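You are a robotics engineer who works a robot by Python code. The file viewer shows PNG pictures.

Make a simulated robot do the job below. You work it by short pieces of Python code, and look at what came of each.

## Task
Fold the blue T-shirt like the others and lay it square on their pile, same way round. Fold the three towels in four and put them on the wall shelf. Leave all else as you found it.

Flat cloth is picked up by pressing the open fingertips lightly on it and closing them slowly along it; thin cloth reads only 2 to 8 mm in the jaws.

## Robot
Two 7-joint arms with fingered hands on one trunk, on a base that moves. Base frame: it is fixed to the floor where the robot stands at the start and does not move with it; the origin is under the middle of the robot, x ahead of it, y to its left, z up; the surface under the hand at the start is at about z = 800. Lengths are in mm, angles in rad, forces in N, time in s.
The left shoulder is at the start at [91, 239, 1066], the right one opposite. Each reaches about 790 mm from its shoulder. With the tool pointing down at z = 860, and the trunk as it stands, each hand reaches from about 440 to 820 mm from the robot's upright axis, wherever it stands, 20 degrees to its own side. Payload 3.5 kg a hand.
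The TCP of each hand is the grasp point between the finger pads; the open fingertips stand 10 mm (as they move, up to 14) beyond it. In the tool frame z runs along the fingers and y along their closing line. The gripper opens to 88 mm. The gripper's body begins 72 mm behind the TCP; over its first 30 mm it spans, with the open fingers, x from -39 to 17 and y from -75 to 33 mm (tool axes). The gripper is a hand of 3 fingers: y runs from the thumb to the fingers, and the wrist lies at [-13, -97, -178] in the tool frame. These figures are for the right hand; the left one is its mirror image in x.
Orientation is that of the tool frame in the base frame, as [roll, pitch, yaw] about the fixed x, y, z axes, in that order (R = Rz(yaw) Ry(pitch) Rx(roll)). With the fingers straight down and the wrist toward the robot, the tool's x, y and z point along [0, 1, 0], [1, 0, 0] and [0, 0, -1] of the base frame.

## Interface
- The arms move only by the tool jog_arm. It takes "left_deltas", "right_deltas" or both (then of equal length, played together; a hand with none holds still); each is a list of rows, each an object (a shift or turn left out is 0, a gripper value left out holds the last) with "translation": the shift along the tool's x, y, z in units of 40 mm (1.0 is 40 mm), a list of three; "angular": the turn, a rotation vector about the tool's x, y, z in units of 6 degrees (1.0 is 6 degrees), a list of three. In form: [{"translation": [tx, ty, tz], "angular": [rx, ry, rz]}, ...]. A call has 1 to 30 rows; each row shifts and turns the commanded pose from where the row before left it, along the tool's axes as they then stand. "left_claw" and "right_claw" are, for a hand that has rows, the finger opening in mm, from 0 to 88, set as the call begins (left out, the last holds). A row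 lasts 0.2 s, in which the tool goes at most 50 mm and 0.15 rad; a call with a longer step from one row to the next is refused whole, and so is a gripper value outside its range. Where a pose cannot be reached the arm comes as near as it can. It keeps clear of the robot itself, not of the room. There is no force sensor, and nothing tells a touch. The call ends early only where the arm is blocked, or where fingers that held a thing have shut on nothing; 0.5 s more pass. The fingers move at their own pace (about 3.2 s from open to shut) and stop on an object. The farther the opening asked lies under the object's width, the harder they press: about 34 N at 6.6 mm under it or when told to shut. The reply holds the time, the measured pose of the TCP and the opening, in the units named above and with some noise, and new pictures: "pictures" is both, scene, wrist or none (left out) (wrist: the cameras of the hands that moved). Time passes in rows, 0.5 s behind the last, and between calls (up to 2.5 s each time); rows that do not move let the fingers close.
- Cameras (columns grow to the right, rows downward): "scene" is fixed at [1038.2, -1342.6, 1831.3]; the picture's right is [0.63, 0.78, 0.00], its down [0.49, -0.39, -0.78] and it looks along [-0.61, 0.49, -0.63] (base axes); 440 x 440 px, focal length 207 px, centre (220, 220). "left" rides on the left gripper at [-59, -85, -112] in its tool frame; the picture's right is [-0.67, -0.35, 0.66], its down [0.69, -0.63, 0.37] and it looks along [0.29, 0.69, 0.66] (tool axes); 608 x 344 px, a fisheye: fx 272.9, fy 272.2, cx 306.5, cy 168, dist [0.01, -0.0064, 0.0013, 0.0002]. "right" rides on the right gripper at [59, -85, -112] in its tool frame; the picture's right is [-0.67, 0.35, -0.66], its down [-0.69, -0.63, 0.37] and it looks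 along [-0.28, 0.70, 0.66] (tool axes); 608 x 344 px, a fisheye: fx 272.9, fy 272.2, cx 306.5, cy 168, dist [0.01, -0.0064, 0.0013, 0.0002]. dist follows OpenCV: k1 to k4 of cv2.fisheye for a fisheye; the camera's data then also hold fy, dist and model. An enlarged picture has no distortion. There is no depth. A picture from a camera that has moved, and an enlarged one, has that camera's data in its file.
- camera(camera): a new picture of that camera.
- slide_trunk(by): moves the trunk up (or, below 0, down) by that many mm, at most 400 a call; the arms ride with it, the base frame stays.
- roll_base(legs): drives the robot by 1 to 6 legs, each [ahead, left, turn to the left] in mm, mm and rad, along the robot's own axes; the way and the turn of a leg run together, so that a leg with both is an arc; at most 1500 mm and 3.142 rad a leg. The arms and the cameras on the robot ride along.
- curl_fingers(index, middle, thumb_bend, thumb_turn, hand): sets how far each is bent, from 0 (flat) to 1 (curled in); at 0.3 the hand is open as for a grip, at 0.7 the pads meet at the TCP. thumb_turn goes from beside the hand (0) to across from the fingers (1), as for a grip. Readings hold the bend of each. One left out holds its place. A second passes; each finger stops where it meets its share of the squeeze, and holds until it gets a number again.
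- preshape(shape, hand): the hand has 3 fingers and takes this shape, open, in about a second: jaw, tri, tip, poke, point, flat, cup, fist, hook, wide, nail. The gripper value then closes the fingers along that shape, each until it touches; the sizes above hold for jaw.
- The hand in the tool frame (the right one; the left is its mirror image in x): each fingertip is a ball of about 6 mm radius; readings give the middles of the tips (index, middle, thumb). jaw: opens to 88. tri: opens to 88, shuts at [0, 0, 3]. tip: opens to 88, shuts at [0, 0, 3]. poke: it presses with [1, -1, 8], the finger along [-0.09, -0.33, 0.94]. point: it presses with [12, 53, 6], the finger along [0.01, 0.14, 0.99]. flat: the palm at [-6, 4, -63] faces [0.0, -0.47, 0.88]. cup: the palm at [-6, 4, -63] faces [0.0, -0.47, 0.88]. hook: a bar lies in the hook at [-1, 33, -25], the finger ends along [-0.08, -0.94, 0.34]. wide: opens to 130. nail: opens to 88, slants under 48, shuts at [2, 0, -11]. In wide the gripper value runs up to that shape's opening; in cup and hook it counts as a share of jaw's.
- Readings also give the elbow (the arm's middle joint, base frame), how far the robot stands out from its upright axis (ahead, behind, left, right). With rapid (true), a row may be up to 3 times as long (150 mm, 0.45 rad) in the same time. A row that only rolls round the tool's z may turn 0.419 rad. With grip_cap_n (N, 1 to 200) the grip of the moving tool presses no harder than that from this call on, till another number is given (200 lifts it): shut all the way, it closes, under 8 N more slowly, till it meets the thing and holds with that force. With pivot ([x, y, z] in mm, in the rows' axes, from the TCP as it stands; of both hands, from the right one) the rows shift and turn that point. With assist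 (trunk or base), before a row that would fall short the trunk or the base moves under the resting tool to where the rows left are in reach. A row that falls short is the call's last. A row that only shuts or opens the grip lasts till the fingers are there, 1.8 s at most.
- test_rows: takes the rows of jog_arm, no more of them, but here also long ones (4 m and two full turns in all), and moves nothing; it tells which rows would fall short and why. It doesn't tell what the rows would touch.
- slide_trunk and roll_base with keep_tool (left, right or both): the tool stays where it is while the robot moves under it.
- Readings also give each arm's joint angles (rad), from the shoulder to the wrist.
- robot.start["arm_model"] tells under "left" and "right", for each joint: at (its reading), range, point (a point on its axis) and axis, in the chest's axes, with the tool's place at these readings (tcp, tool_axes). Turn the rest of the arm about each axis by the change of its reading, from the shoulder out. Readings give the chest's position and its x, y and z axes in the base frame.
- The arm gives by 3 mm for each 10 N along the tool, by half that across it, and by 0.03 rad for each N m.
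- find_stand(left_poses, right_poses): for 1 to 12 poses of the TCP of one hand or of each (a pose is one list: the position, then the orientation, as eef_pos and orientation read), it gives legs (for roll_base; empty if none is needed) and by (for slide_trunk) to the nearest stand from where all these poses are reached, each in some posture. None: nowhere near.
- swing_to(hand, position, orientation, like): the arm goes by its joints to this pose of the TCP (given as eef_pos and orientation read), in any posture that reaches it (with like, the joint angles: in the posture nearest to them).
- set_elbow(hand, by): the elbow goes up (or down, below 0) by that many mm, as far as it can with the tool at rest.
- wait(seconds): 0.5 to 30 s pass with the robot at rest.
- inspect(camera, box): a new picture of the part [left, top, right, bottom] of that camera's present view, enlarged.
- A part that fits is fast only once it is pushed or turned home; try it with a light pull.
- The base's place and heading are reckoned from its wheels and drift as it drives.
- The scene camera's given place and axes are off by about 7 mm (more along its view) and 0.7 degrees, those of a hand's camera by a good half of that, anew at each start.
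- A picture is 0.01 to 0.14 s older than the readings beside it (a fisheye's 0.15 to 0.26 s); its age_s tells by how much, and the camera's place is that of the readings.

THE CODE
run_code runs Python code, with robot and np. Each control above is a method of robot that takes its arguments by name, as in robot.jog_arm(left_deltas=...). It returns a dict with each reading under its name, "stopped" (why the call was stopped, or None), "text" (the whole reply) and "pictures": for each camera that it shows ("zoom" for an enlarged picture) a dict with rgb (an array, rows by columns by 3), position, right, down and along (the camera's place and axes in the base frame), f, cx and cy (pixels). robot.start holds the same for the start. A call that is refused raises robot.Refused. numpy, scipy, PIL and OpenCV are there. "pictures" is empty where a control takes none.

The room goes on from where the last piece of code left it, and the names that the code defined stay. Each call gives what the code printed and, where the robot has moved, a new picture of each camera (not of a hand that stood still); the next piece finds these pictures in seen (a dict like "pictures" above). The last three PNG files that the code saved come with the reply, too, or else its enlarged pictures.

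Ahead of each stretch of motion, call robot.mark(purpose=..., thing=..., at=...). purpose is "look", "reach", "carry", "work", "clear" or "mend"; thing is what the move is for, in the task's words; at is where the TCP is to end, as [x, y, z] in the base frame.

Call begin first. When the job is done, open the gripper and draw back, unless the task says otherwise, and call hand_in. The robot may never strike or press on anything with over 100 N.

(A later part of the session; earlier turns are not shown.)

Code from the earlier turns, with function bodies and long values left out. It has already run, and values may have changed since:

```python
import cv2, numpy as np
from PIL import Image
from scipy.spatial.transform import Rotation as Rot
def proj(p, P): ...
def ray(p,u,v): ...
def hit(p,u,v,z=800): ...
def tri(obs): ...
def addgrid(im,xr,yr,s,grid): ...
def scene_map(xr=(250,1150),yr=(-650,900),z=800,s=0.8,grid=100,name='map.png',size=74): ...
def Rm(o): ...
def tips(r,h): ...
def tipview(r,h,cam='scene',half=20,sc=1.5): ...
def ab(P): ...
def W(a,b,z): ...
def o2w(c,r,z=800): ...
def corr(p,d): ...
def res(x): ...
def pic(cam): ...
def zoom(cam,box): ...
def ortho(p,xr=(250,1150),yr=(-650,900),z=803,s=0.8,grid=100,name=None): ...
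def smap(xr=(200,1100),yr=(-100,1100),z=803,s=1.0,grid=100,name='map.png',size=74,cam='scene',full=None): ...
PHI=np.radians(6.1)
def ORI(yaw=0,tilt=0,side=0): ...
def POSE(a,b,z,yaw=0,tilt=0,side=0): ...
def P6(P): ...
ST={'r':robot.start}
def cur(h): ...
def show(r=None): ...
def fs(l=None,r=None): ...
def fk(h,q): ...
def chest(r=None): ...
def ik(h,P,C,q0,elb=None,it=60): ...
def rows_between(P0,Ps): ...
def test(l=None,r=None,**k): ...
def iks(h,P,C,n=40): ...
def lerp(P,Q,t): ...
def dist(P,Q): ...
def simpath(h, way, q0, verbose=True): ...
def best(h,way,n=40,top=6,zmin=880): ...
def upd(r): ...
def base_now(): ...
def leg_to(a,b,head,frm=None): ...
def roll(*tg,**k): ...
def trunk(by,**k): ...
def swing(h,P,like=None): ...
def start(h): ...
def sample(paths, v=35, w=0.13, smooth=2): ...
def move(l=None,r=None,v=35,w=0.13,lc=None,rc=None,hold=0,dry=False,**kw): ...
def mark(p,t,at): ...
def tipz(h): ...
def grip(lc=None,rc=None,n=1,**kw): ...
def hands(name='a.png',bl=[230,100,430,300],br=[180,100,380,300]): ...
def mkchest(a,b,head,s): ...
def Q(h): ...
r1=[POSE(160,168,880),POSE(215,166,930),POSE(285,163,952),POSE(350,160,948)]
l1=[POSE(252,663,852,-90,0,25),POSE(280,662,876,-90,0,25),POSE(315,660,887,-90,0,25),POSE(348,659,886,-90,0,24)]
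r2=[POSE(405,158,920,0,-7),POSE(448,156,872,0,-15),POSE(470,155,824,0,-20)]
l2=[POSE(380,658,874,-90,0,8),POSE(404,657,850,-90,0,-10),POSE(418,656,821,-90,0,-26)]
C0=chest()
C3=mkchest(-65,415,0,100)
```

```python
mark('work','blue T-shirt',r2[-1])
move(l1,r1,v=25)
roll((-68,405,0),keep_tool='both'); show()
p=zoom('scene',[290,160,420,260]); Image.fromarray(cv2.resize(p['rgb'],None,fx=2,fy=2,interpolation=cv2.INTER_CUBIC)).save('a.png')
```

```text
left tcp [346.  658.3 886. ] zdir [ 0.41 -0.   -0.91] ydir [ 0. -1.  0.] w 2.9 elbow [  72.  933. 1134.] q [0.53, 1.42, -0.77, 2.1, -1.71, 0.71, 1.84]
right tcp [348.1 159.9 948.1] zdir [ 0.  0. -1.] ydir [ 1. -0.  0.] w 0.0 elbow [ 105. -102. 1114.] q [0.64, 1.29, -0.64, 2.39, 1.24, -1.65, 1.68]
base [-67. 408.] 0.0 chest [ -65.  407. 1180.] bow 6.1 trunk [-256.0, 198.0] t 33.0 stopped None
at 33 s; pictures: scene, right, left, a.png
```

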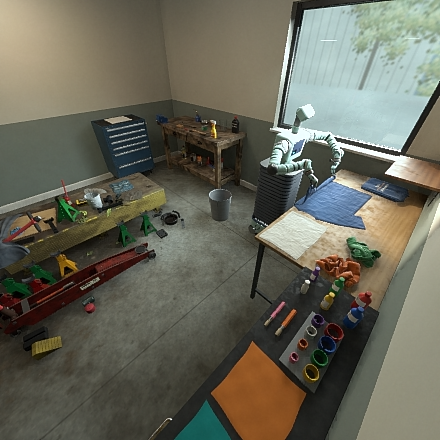

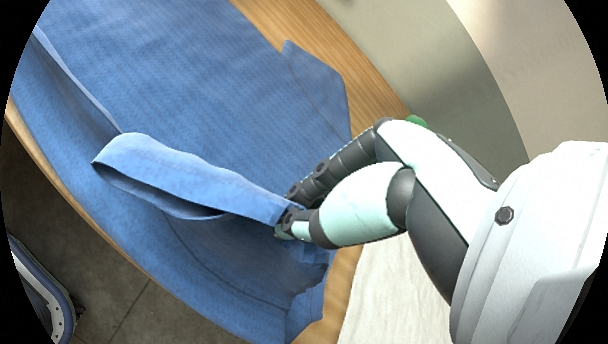

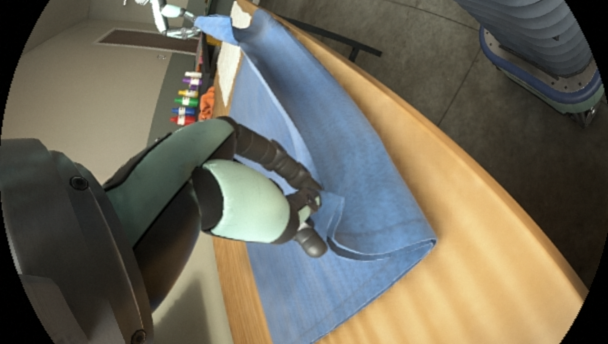

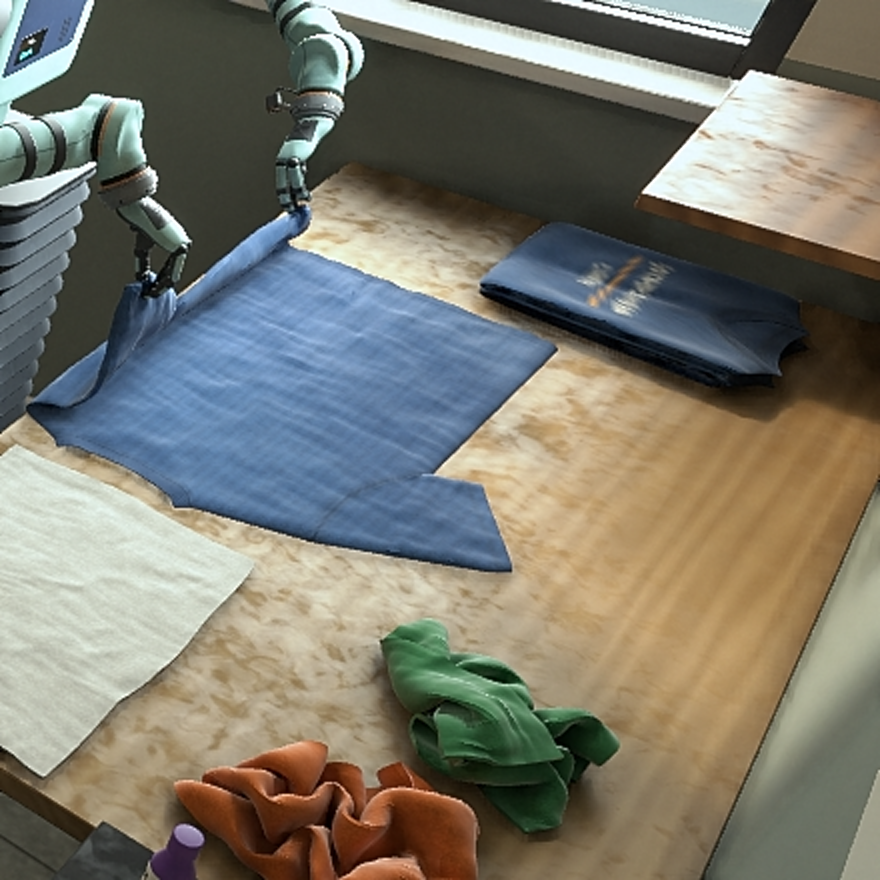

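```python
move(l2,r2,v=22); show()
smap((200,900),(-100,800),806,1.2);
```

```text
left tcp [418.8 655.6 821. ] zdir [-0.44  0.   -0.9 ] ydir [-0. -1.  0.] w 2.7 elbow [ 239.  784. 1083.] q [1.12, 0.76, -1.21, 0.78, -1.53, 1.82, 1.21]
right tcp [471.1 154.4 823.4] zdir [-0.34 -0.   -0.94] ydir [ 0.94 -0.   -0.34] w 0.0 elbow [ 194.  -10. 1051.] q [0.87, 0.85, -0.82, 1.46, 1.38, -1.54, 1.13]
base [-67. 408.] 0.0 chest [ -64.  407. 1180.] bow 6.2 trunk [-256.0, 198.0] t 36.9 stopped None
at 37 s; pictures: scene, right, left, map.png
```

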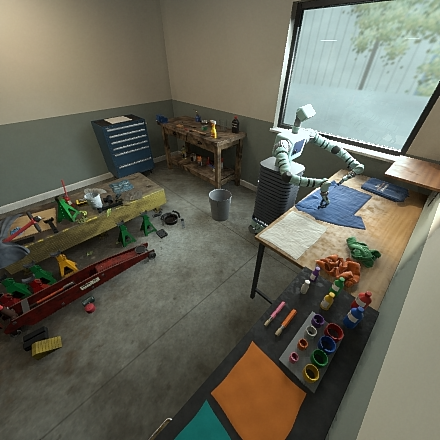

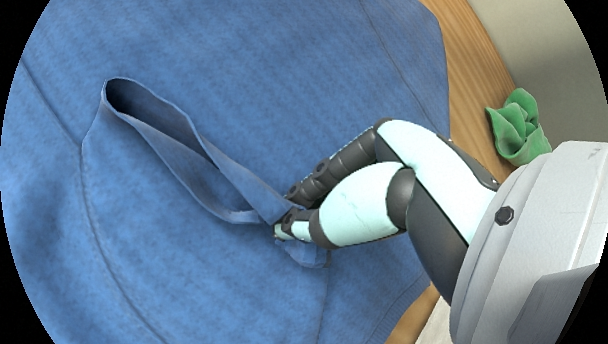

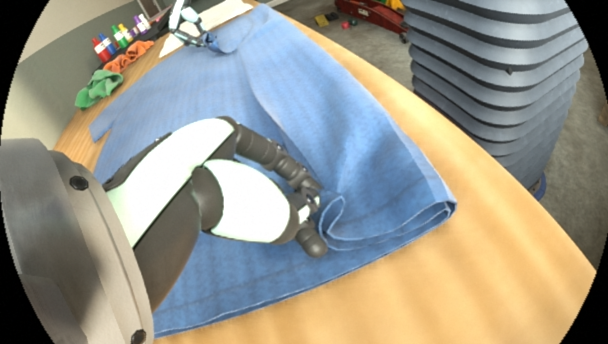

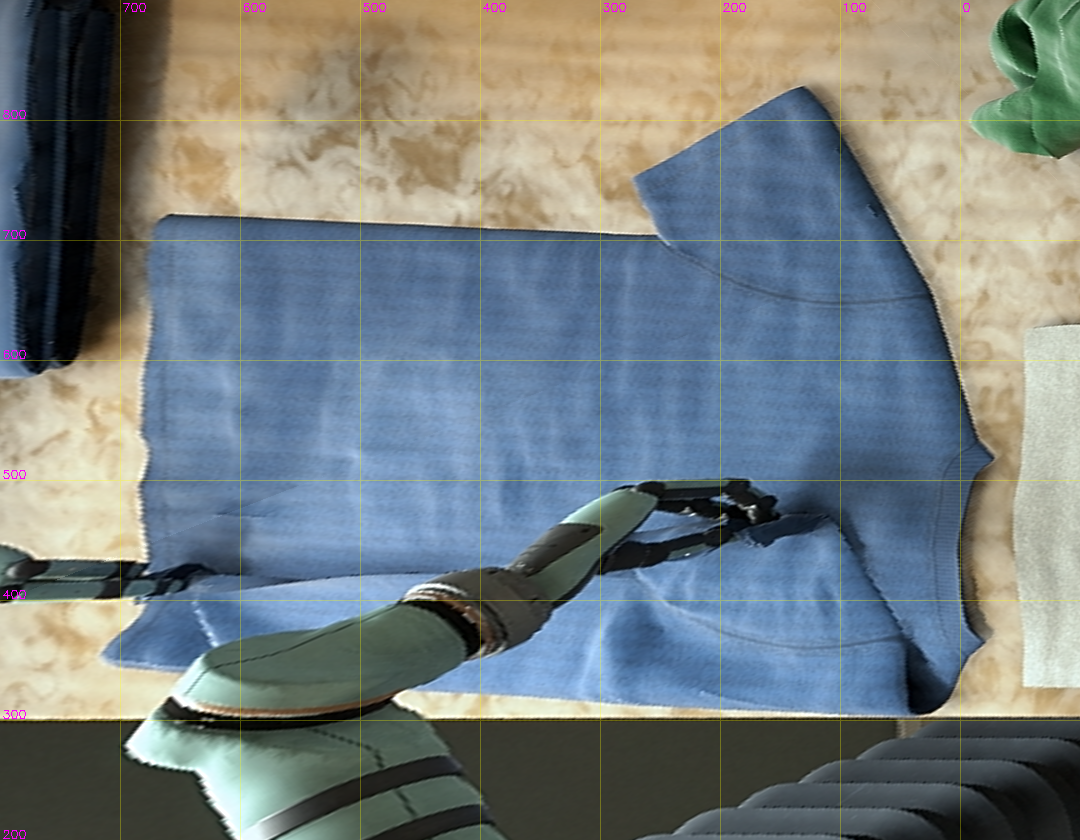

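```python
mark('clear','blue T-shirt',POSE(560,148,890))
move([POSE(414,658,819,-90,0,-26)],[POSE(474,155,821,0,-20)],v=3,hold=6,lc=50,rc=50)
move([POSE(428,658,840,-90,0,-22),POSE(500,650,885,-90,0,12)],[POSE(505,153,835,0,-18),POSE(590,146,885,0,0)],v=[14,30],lc=54,rc=54)
show()
smap((200,900),(-100,800),806,1.2);
```

```text
left tcp [500.3 650.2 884.5] zdir [ 0.2  -0.   -0.98] ydir [-0. -1.  0.] w 52.6 elbow [ 205.  842. 1105.] q [1.04, 0.98, -0.96, 1.26, -1.57, 1.24, 1.4]
right tcp [590.4 145.8 884.9] zdir [-0. -0. -1.] ydir [ 1. -0. -0.] w 53.2 elbow [ 226.   20. 1069.] q [1.01, 0.76, -0.75, 1.21, 1.12, -1.23, 0.92]
base [-67. 408.] 0.0 chest [ -63.  407. 1180.] bow 6.2 trunk [-256.0, 198.0] t 41.6 stopped None
at 42 s; pictures: scene, right, left, map.png
```

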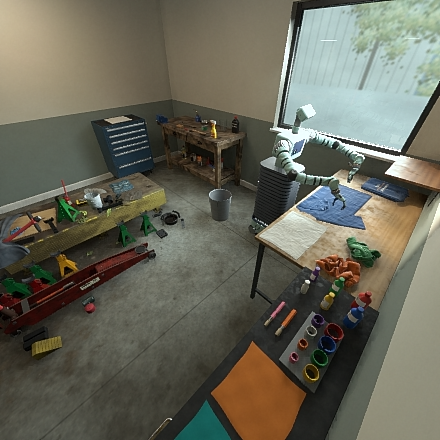

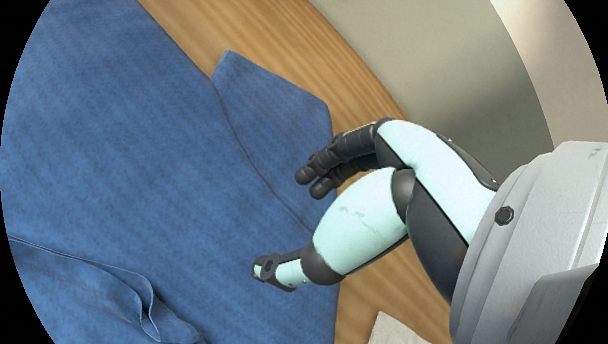

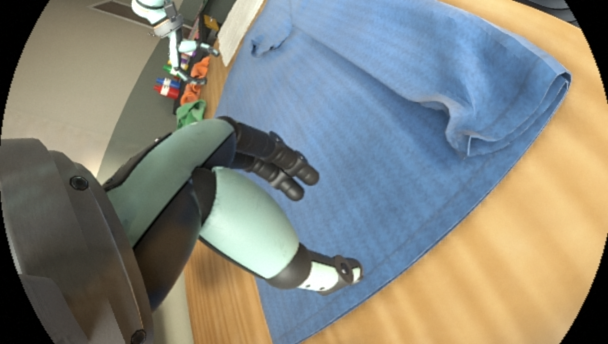

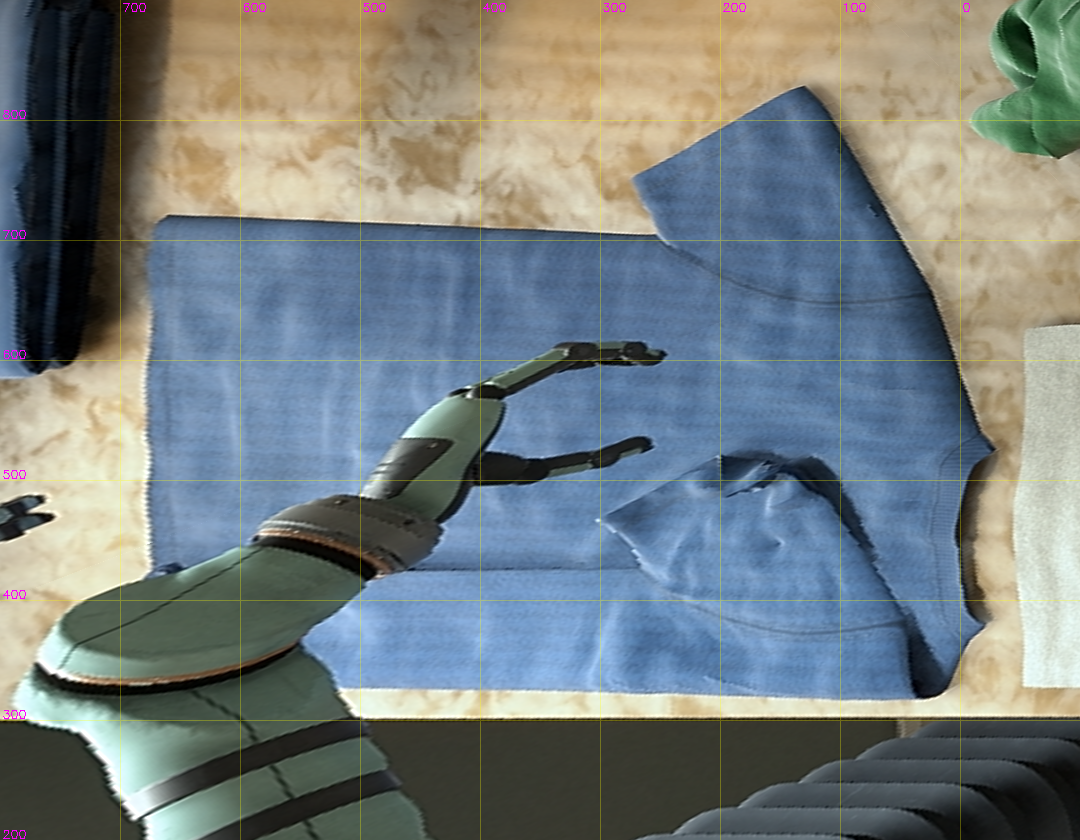

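```python
mark('reach','blue T-shirt',POSE(792,140,810))
roll((50,405,0))
trunk(-95,keep_tool='both'); show()
l=[POSE(690,644,845,-90,0,14)]; r=[POSE(788,140,850)]
simpath('left',[(cur('left'),chest())]+[(p,chest()) for p in l+[POSE(703,642,810,-90,0,10)]],Q('left'))
simpath('right',[(cur('right'),chest())]+[(p,chest()) for p in r+[POSE(792,140,810)]],Q('right'))
move(l,r,dry=True)
p=zoom('scene',[330,140,420,230]); Image.fromarray(cv2.resize(p['rgb'],None,fx=2,fy=2,interpolation=cv2.INTER_CUBIC)).save('a.png')
```

```text
left tcp [617.6 645.8 885.8] zdir [ 0.21 -0.   -0.98] ydir [-0. -1.  0.] w 52.6 elbow [ 334.  875. 1052.] q [1.19, 1.23, -0.85, 1.57, -1.57, 1.33, 1.6]
right tcp [706.4 141.9 887. ] zdir [ 0. -0. -1.] ydir [ 1. -0.  0.] w 53.2 elbow [ 369.  -22. 1005.] q [1.16, 0.97, -0.65, 1.54, 1.33, -1.56, 1.13]
base [ 46. 404.] 0.3 chest [  90.  404. 1080.] bow 13.2 trunk [-161.0, 293.0] t 45.6 stopped None
  left [618. 646. 886.] q [ 1.2   1.22 -0.86  1.55 -1.57  1.34  1.59] elb [ 337.  873. 1051.] margin 0.96 err 0.1
  left [690. 644. 845.] q [ 1.29  0.99 -0.93  1.14 -1.59  1.36  1.36] elb [ 383.  821. 1028.] margin 1.08 err 0.1
  left [703. 642. 810.] q [ 1.32  0.86 -0.98  0.89 -1.58  1.43  1.23] elb [ 403.  787. 1017.] margin 0.86 err 0.1
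  right [706. 142. 887.] q [ 1.16  0.96 -0.65  1.52  1.33 -1.55  1.12] elb [ 372.  -20. 1003.] margin 0.99 err 0.1
  right [788. 140. 850.] q [ 1.31  0.72 -0.68  0.96  1.21 -1.3   0.77] elb [ 415.   50. 1003.] margin 0.92 err 0.1
  right [792. 140. 810.] q [ 1.29  0.67 -0.7   0.87  1.16 -1.18  0.7 ] elb [415.  62. 989.] margin 0.83 err 0.0
3 rows: every row is in reach
at 46 s; pictures: scene, right, left, a.png
```

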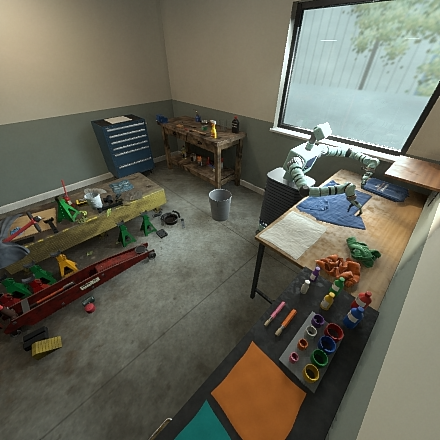

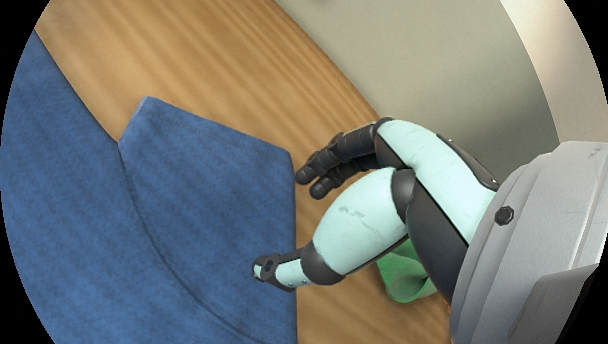

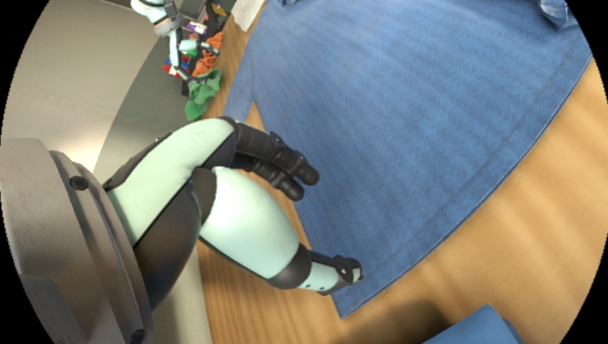

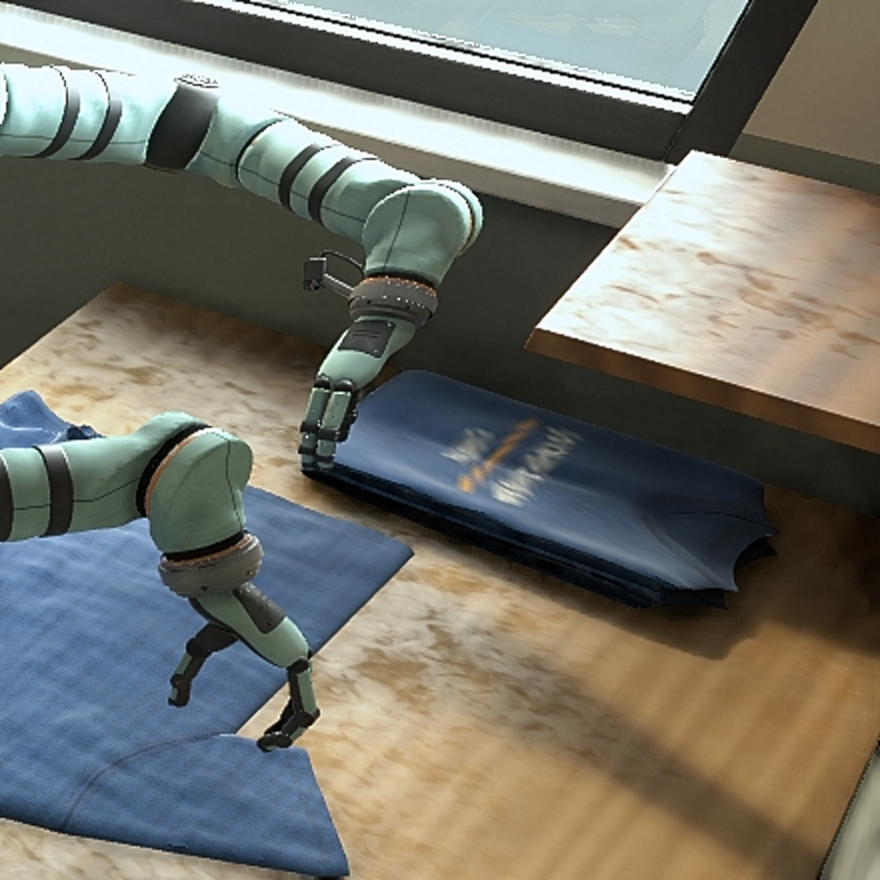

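```python
L3=pic('left'); R3=pic('right')
print(ab(hit(L3,342,319,803)).round(),ab(hit(R3,292,153,803)).round(),ab(hit(R3,148,96,803)).round(),ab(hit(R3,118,144,803)).round(), 'pile corner',ab(hit(L3,488,305,822)).round())
```

```text
[714. 673. 803.] [829. 137. 803.] [751. 274. 803.] [701. 257. 803.] pile corner [591. 732. 822.]
at 46 s; pictures: none, as the robot has not moved
```

```python
move([POSE(655,642,835,-90,0,14),POSE(694,640,824,-90,0,10),POSE(696,640,811,-90,0,10)],[POSE(765,145,850),POSE(793,146,826),POSE(793,146,811)],v=[28,20,6])
show(); print(tipz('left'),tipz('right')); hands();
```

```text
left tcp [695.8 639.7 812.1] zdir [ 0.18 -0.   -0.98] ydir [-0. -1.  0.] w 52.6 elbow [ 394.  801. 1018.] q [1.3, 0.9, -0.97, 1.0, -1.58, 1.4, 1.29]
right tcp [793.5 145.9 811. ] zdir [ 0. -0. -1.] ydir [ 1. -0.  0.] w 53.2 elbow [414.  61. 989.] q [1.28, 0.67, -0.7, 0.89, 1.15, -1.2, 0.73]
base [ 46. 404.] 0.3 chest [  90.  404. 1081.] bow 13.1 trunk [-161.0, 293.0] t 47.5 stopped None
[[691.5, 606.2, 808.2], [704.9, 607.3, 811.3], [696.2, 673.0, 810.1]] [[826.1, 150.6, 807.7], [825.7, 137.3, 808.3], [759.6, 145.8, 809.2]]
at 47 s; pictures: scene, right, left, a.png
```

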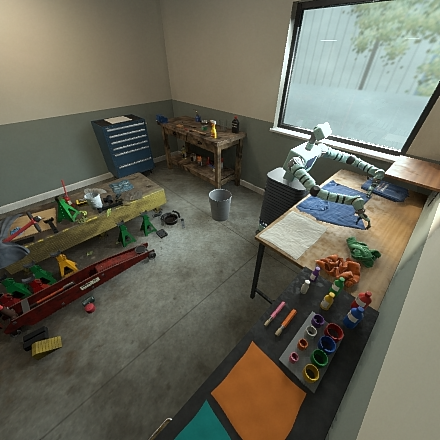

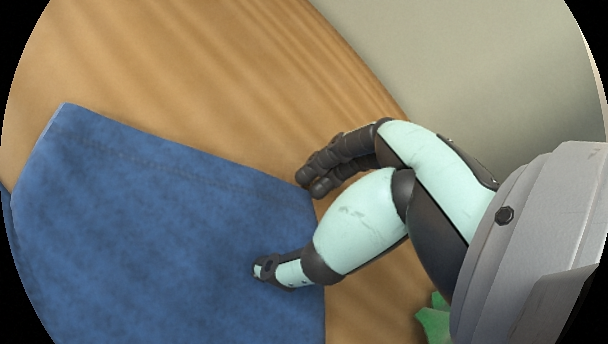

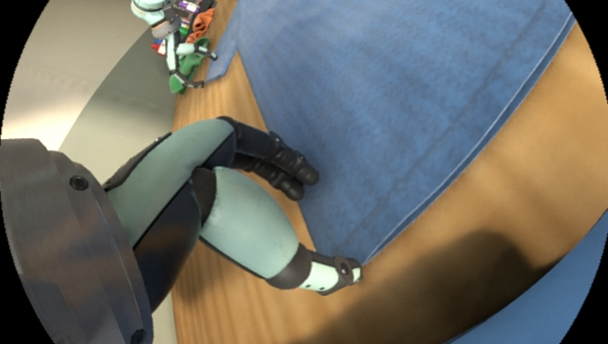

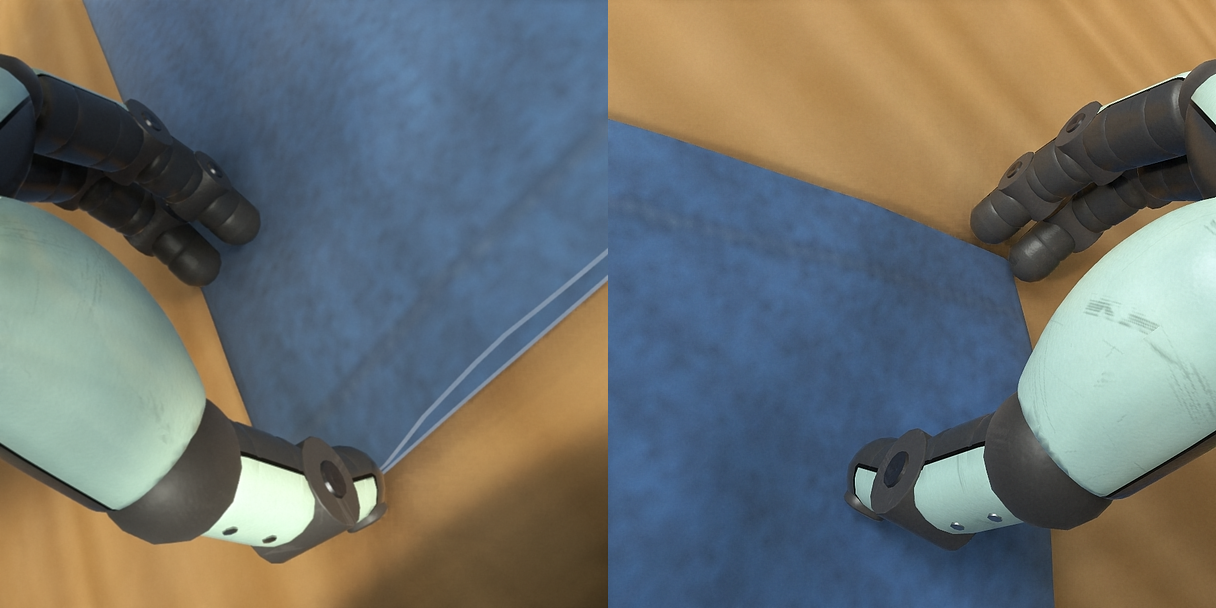

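```python
move([POSE(696,640,810,-90,0,10)],[POSE(792,146,808.5)],v=3,hold=10,lc=0,rc=0)
print(tipz('left'),tipz('right'),ST['r']['left_grip_width'],ST['r']['right_grip_width'])
mark('work','blue T-shirt',POSE(430,160,825))
move([POSE(690,642,828,-90,0,14)],[POSE(782,147,835)],v=9,hold=1)
show(); print(ST['r']['left_bend'],ST['r']['right_bend']); hands();
```

```text
[[691.1, 617.8, 809.0], [707.3, 636.8, 809.6], [696.3, 649.0, 808.5]] [[791.4, 151.0, 808.7], [796.2, 137.9, 808.2], [771.3, 146.3, 809.2]] 3.8 8.1
left tcp [690.7 641.8 827.6] zdir [ 0.24  0.   -0.97] ydir [ 0. -1. -0.] w 0.0 elbow [ 381.  822. 1022.] q [1.26, 0.98, -0.93, 1.15, -1.59, 1.32, 1.37]
right tcp [782.9 147.1 833. ] zdir [-0.  0. -1.] ydir [ 1. -0. -0.] w 0.0 elbow [408.  46. 993.] q [1.27, 0.73, -0.68, 1.02, 1.18, -1.3, 0.82]
base [ 46. 404.] 0.3 chest [  91.  404. 1080.] bow 13.2 trunk [-161.0, 293.0] t 51.6 stopped None
[0.67, 0.74, 0.74, 1.0] [0.71, 0.73, 0.64, 1.0]
at 52 s; pictures: scene, right, left, a.png
```

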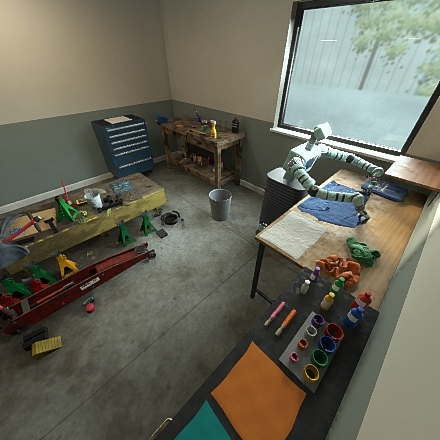

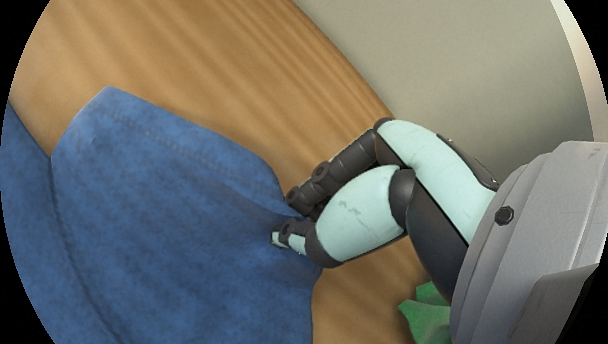

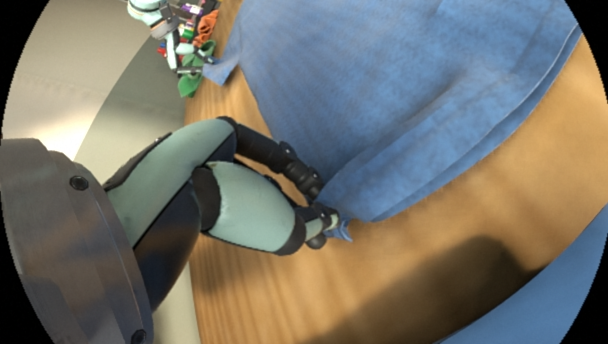

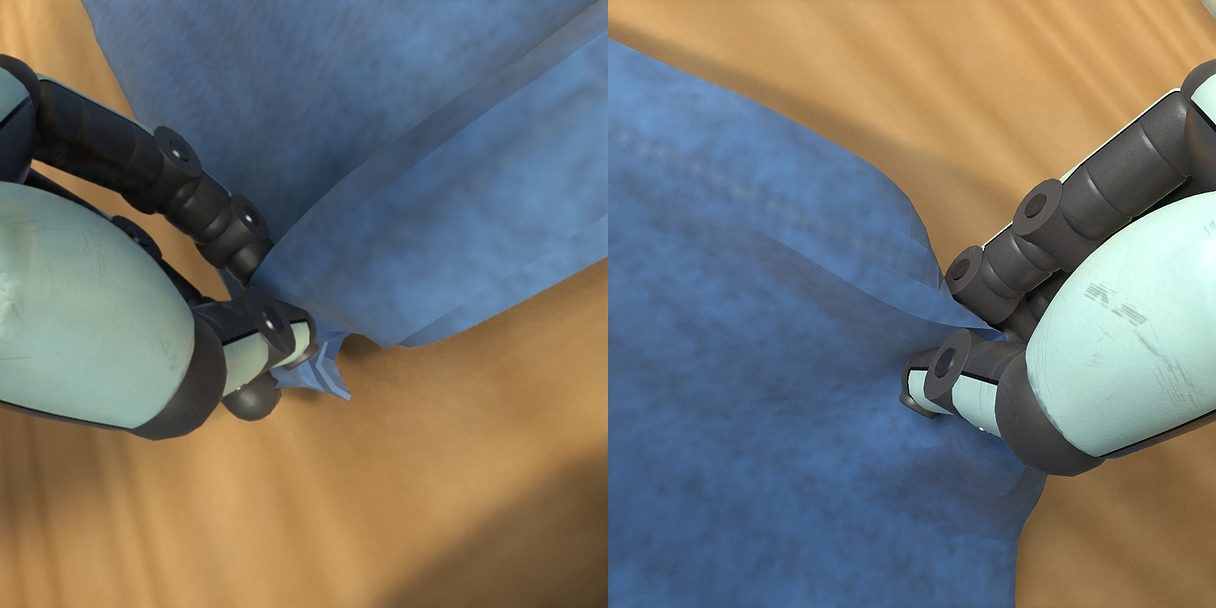

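```python
r1=[POSE(745,149,890,0,4),POSE(680,151,935,0,8),POSE(605,153,952,0,12)]
l1=[POSE(672,642,856,-90,0,20),POSE(640,643,878,-90,0,24),POSE(606,644,886,-90,0,28)]
r2=[POSE(525,155,932,0,22),POSE(465,157,885,0,32),POSE(438,158,828,0,40)]
l2=[POSE(568,645,877,-90,0,34),POSE(536,646,853,-90,0,40),POSE(521,647,822,-90,0,45)]
C0=chest(); C3=mkchest(-100,400,0,5)
a=simpath('right',[(cur('right'),C0)]+[(p,C0) for p in r1]+[(r1[-1],C3)]+[(p,C3) for p in r2],Q('right'),False)
b=simpath('left',[(cur('left'),C0)]+[(p,C0) for p in l1]+[(l1[-1],C3)]+[(p,C3) for p in l2],Q('left'),False)
print([(t[1].round().tolist(),round(t[2],2),round(t[3],1)) for t in a]); print([(t[1].round().tolist(),round(t[2],2),round(t[3],1)) for t in b])
assert max(t[3] for t in a+b)<2 and move(l1,r1,v=25,dry=True)
move(l1,r1,v=25)
roll((-100,400,0),keep_tool='both'); show()
assert move(l2,r2,v=24,dry=True)
move(l2,r2,v=24); show()
smap((200,900),(-100,800),808,1.2);
```

```text
[([412.0, 50.0, 992.0], np.float64(0.96), np.float64(0.2)), ([389.0, 3.0, 999.0], np.float64(1.11), np.float64(0.0)), ([354.0, -43.0, 1012.0], np.float64(0.73), np.float64(0.0)), ([310.0, -83.0, 1027.0], np.float64(0.36), np.float64(0.0)), ([243.0, -5.0, 1015.0], np.float64(0.49), np.float64(0.0)), ([180.0, -61.0, 985.0], np.float64(0.55), np.float64(0.0)), ([117.0, -83.0, 943.0], np.float64(0.29), np.float64(0.0)), ([68.0, -77.0, 900.0], np.float64(0.28), np.float64(0.0))]
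[([384.0, 818.0, 1020.0], np.float64(1.09), np.float64(0.1)), ([358.0, 850.0, 1028.0], np.float64(1.13), np.float64(0.0)), ([328.0, 879.0, 1039.0], np.float64(0.89), np.float64(0.0)), ([296.0, 901.0, 1048.0], np.float64(0.68), np.float64(0.0)), ([252.0, 796.0, 1037.0], np.float64(0.81), np.float64(0.1)), ([211.0, 844.0, 1021.0], np.float64(1.15), np.float64(0.1)), ([174.0, 871.0, 1004.0], np.float64(0.94), np.float64(0.0)), ([152.0, 879.0, 985.0], np.float64(0.86), np.float64(0.0))]
9 rows: every row is in reach
left tcp [610.7 644.2 885. ] zdir [ 0.47 -0.   -0.88] ydir [-0. -1.  0.] w 0.0 elbow [ 254.  804. 1038.] q [1.35, 0.96, -0.87, 1.04, -1.6, 1.24, 1.25]
right tcp [610.3 152.7 950.9] zdir [ 0.2  -0.   -0.98] ydir [0.98 0.01 0.2 ] w 0.0 elbow [ 245.   -9. 1019.] q [1.26, 0.92, -0.62, 1.49, 1.18, -1.46, 1.09]
base [-96. 399.] -0.2 chest [ -50.  400. 1080.] bow 13.3 trunk [-161.0, 293.0] t 58.5 stopped None
10 rows: every row is in reach
left tcp [519.7 646.5 821.7] zdir [ 0.71  0.   -0.71] ydir [ 0. -1. -0.] w 0.0 elbow [152. 886. 990.] q [0.84, 1.19, -0.72, 1.71, -1.71, 0.64, 1.56]
right tcp [438.1 158.6 827.9] zdir [ 0.65 -0.   -0.76] ydir [ 0.76 -0.    0.65] w 0.0 elbow [ 68. -79. 902.] q [0.39, 1.01, -0.59, 2.25, -0.04, -1.19, 1.67]
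base [-96. 399.] -0.2 chest [ -52.  400. 1080.] bow 13.2 trunk [-161.0, 293.0] t 61.7 stopped None
at 62 s; pictures: scene, right, left, map.png
```

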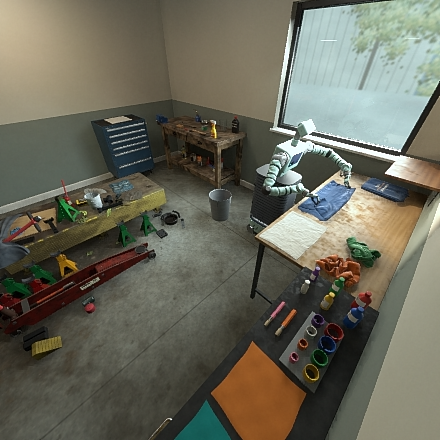

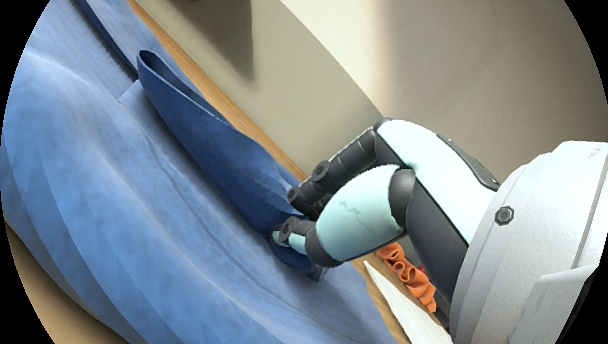

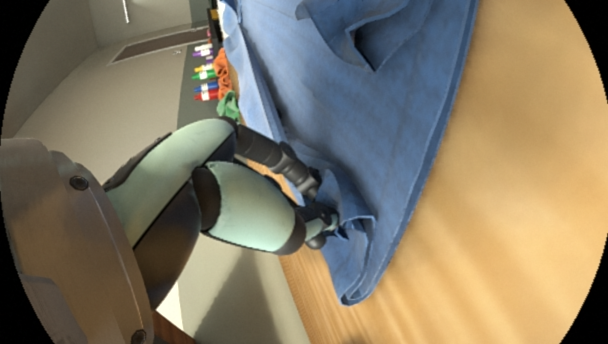

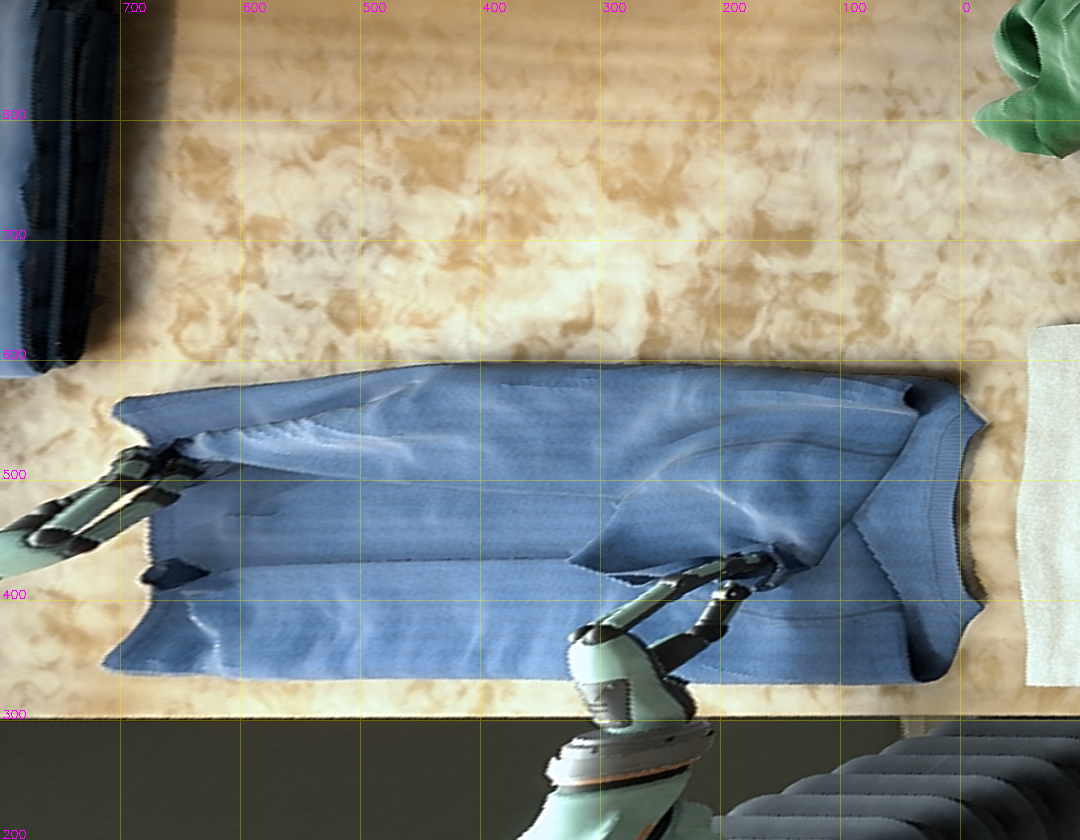

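```python
zl=zoom('left',[250,110,450,310]); Image.fromarray(zl['rgb']).save('a.png')
p=zoom('scene',[310,170,370,230]); Image.fromarray(cv2.resize(p['rgb'],None,fx=2.5,fy=2.5,interpolation=cv2.INTER_CUBIC)).save('b.png')
L4=pic('left')
for z in (803,815,825): print(z,ab(hit(L4,346,304,z)).round(),ab(hit(L4,372,290,z)).round(),ab(hit(L4,375,220,z)).round())
print(ab(L4['position']))
```

```text
803 [615. 671. 803.] [549. 687. 803.] [501. 670. 803.]
815 [570. 683. 815.] [518. 696. 815.] [480. 682. 815.]
825 [533. 693. 825.] [492. 703. 825.] [463. 692. 825.]
[399.93163747 729.60430622 860.90417187]
at 62 s; pictures: a.png, b.png
```

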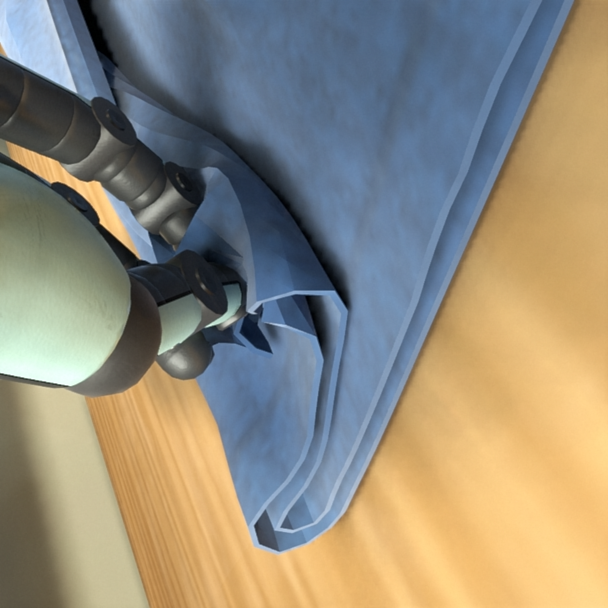

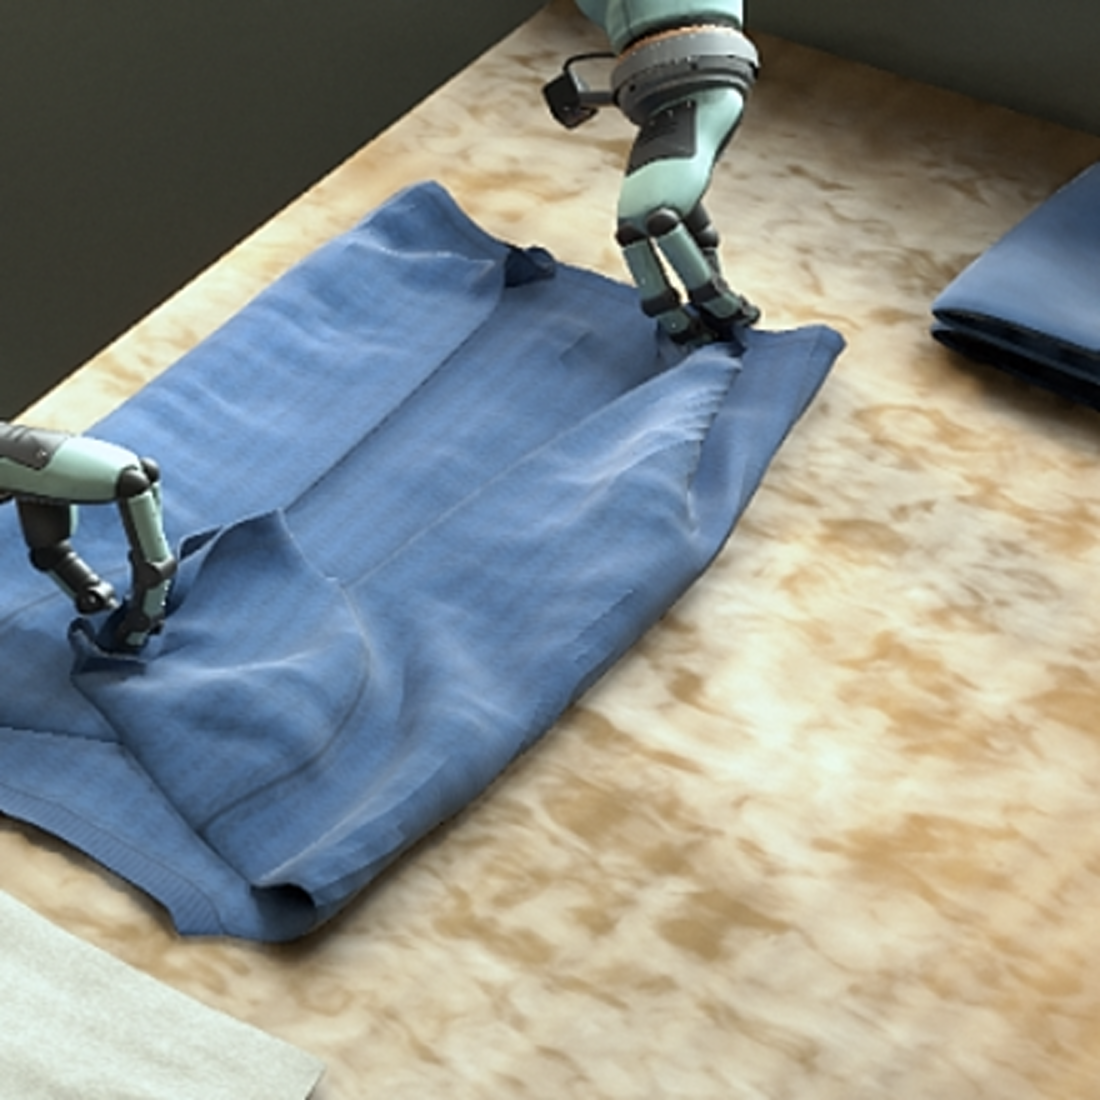

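```python
mark('mend','blue T-shirt',POSE(470,157,828))
r=[POSE(510,156,885,0,30),POSE(625,154,912,0,18)]
l=[POSE(565,646,852,-90,0,42),POSE(640,644,850,-90,0,38)]
assert move(l,r,v=22,dry=True)
move(l,r,v=22)
smap((200,900),(-100,800),808,1.2);
```

```text
10 rows: every row is in reach
at 65 s; pictures: scene, right, left, map.png
```

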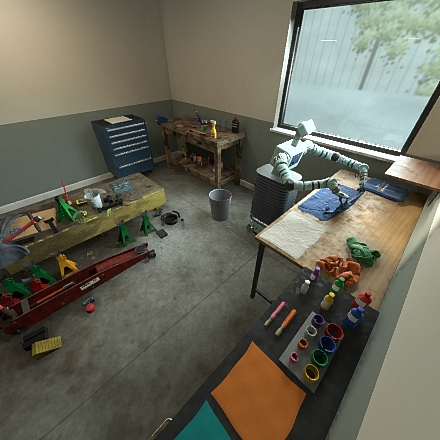

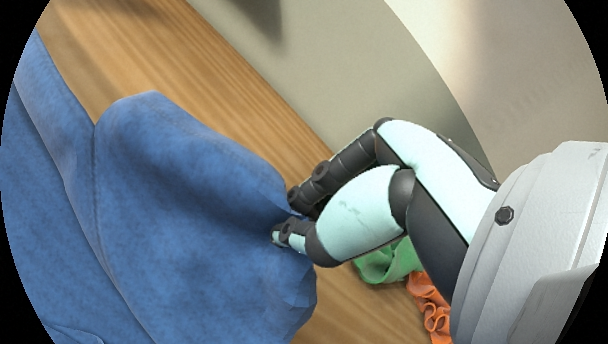

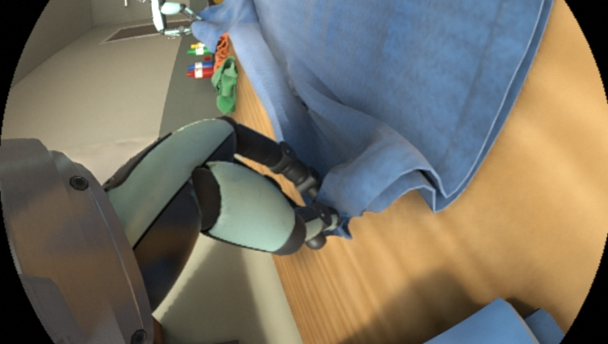

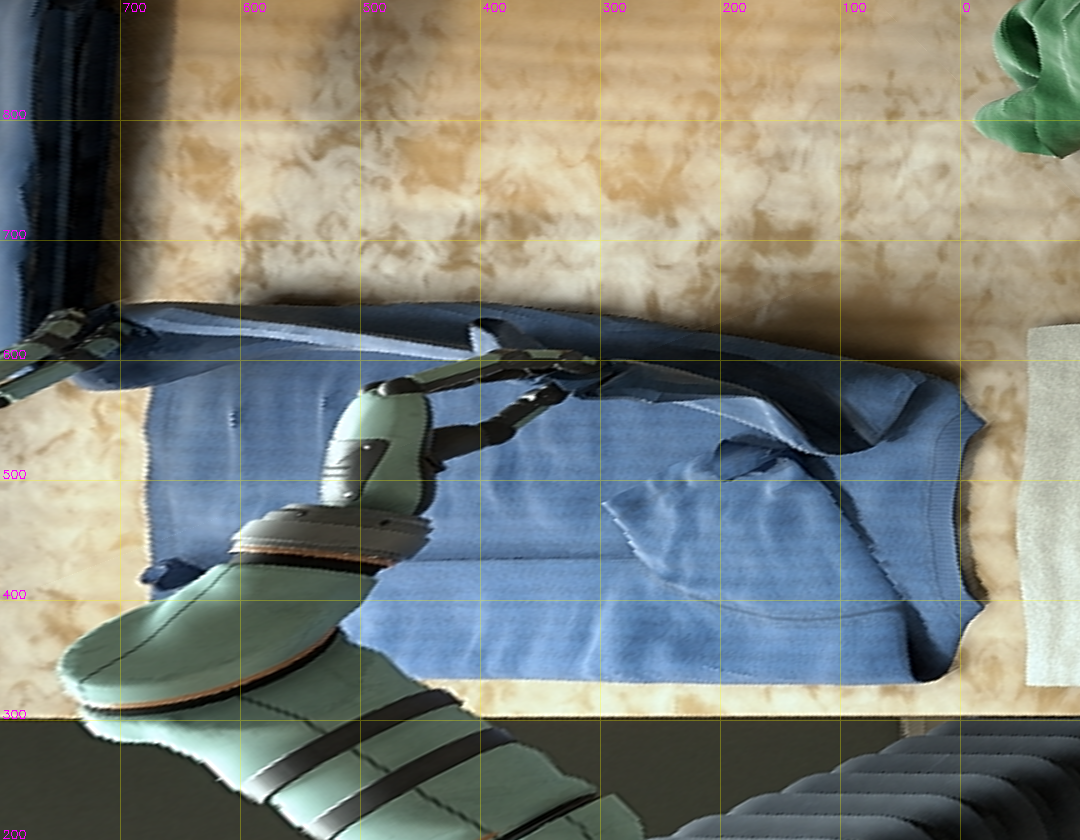

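```python
move([POSE(636,644,836,-90,0,36)],[POSE(690,150,868,0,22)],v=22)
roll((-40,400,0)); show()
smap((200,900),(-100,800),808,1.2,name='a.png');
```

```text
left tcp [690.4 647.5 836.2] zdir [ 0.59 -0.   -0.81] ydir [ 0. -1.  0.] w 0.0 elbow [ 308.  794. 1005.] q [1.25, 0.87, -0.82, 0.96, -1.56, 1.05, 1.12]
right tcp [747.7 153.9 867.6] zdir [ 0.37 -0.   -0.93] ydir [0.93 0.   0.37] w 0.0 elbow [319.  37. 985.] q [1.24, 0.74, -0.72, 1.09, 0.77, -0.9, 0.92]
base [-34. 404.] -0.2 chest [   7.  401. 1080.] bow 13.3 trunk [-161.0, 293.0] t 68.5 stopped None
at 69 s; pictures: scene, right, left, a.png
```

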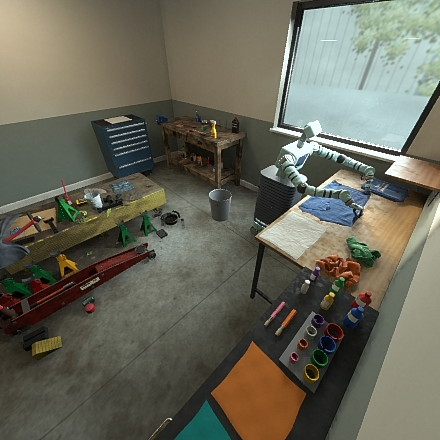

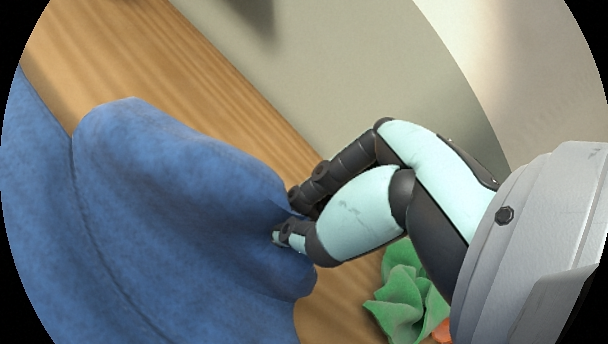

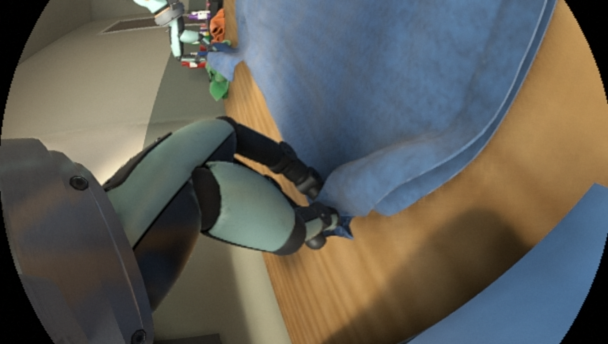

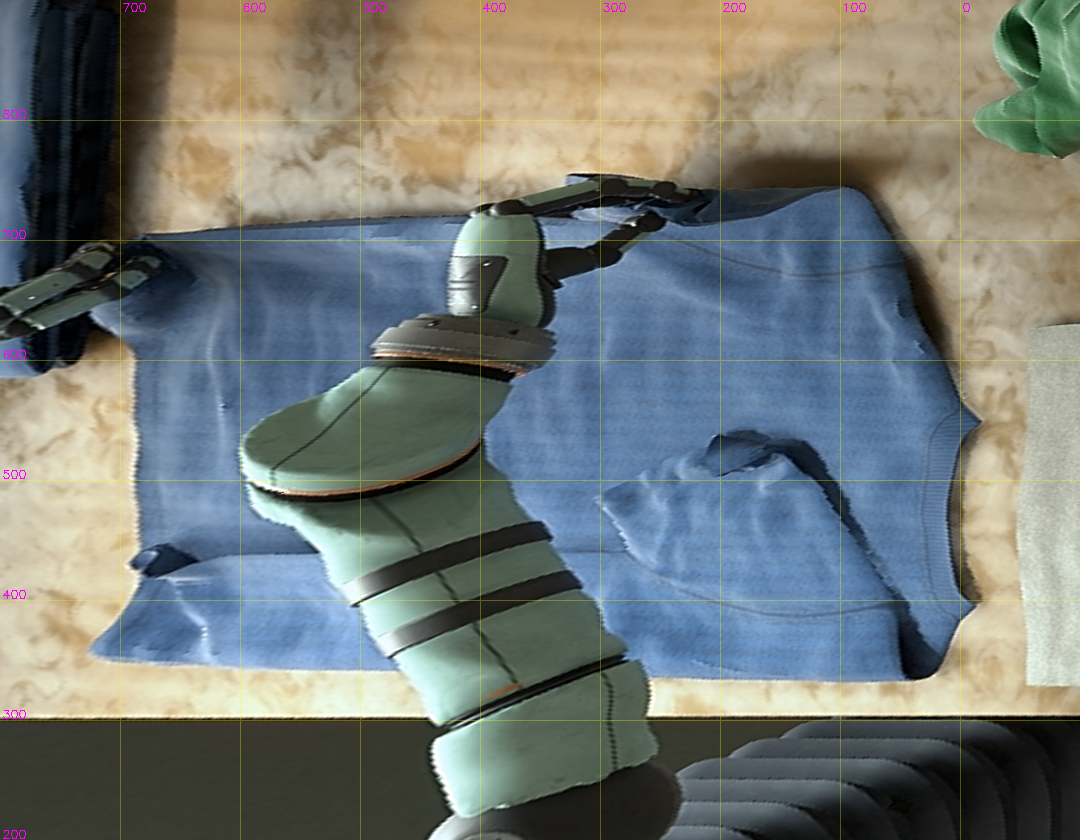

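```python
mark('work','blue T-shirt',POSE(470,160,828))
r=[POSE(685,156,900,0,20),POSE(605,158,915,0,22),POSE(525,160,893,0,30),POSE(482,161,858,0,37),POSE(470,161,830,0,40)]
l=[POSE(660,649,853,-90,0,38),POSE(625,650,860,-90,0,41),POSE(592,651,853,-90,0,44),POSE(572,652,838,-90,0,45),POSE(566,652,823,-90,0,45)]
assert move(l,r,v=22,dry=True)
move(l,r,v=22)
smap((200,900),(-100,800),808,1.2,name='a.png');
```

```text
15 rows: every row is in reach
at 74 s; pictures: scene, right, left, a.png
```

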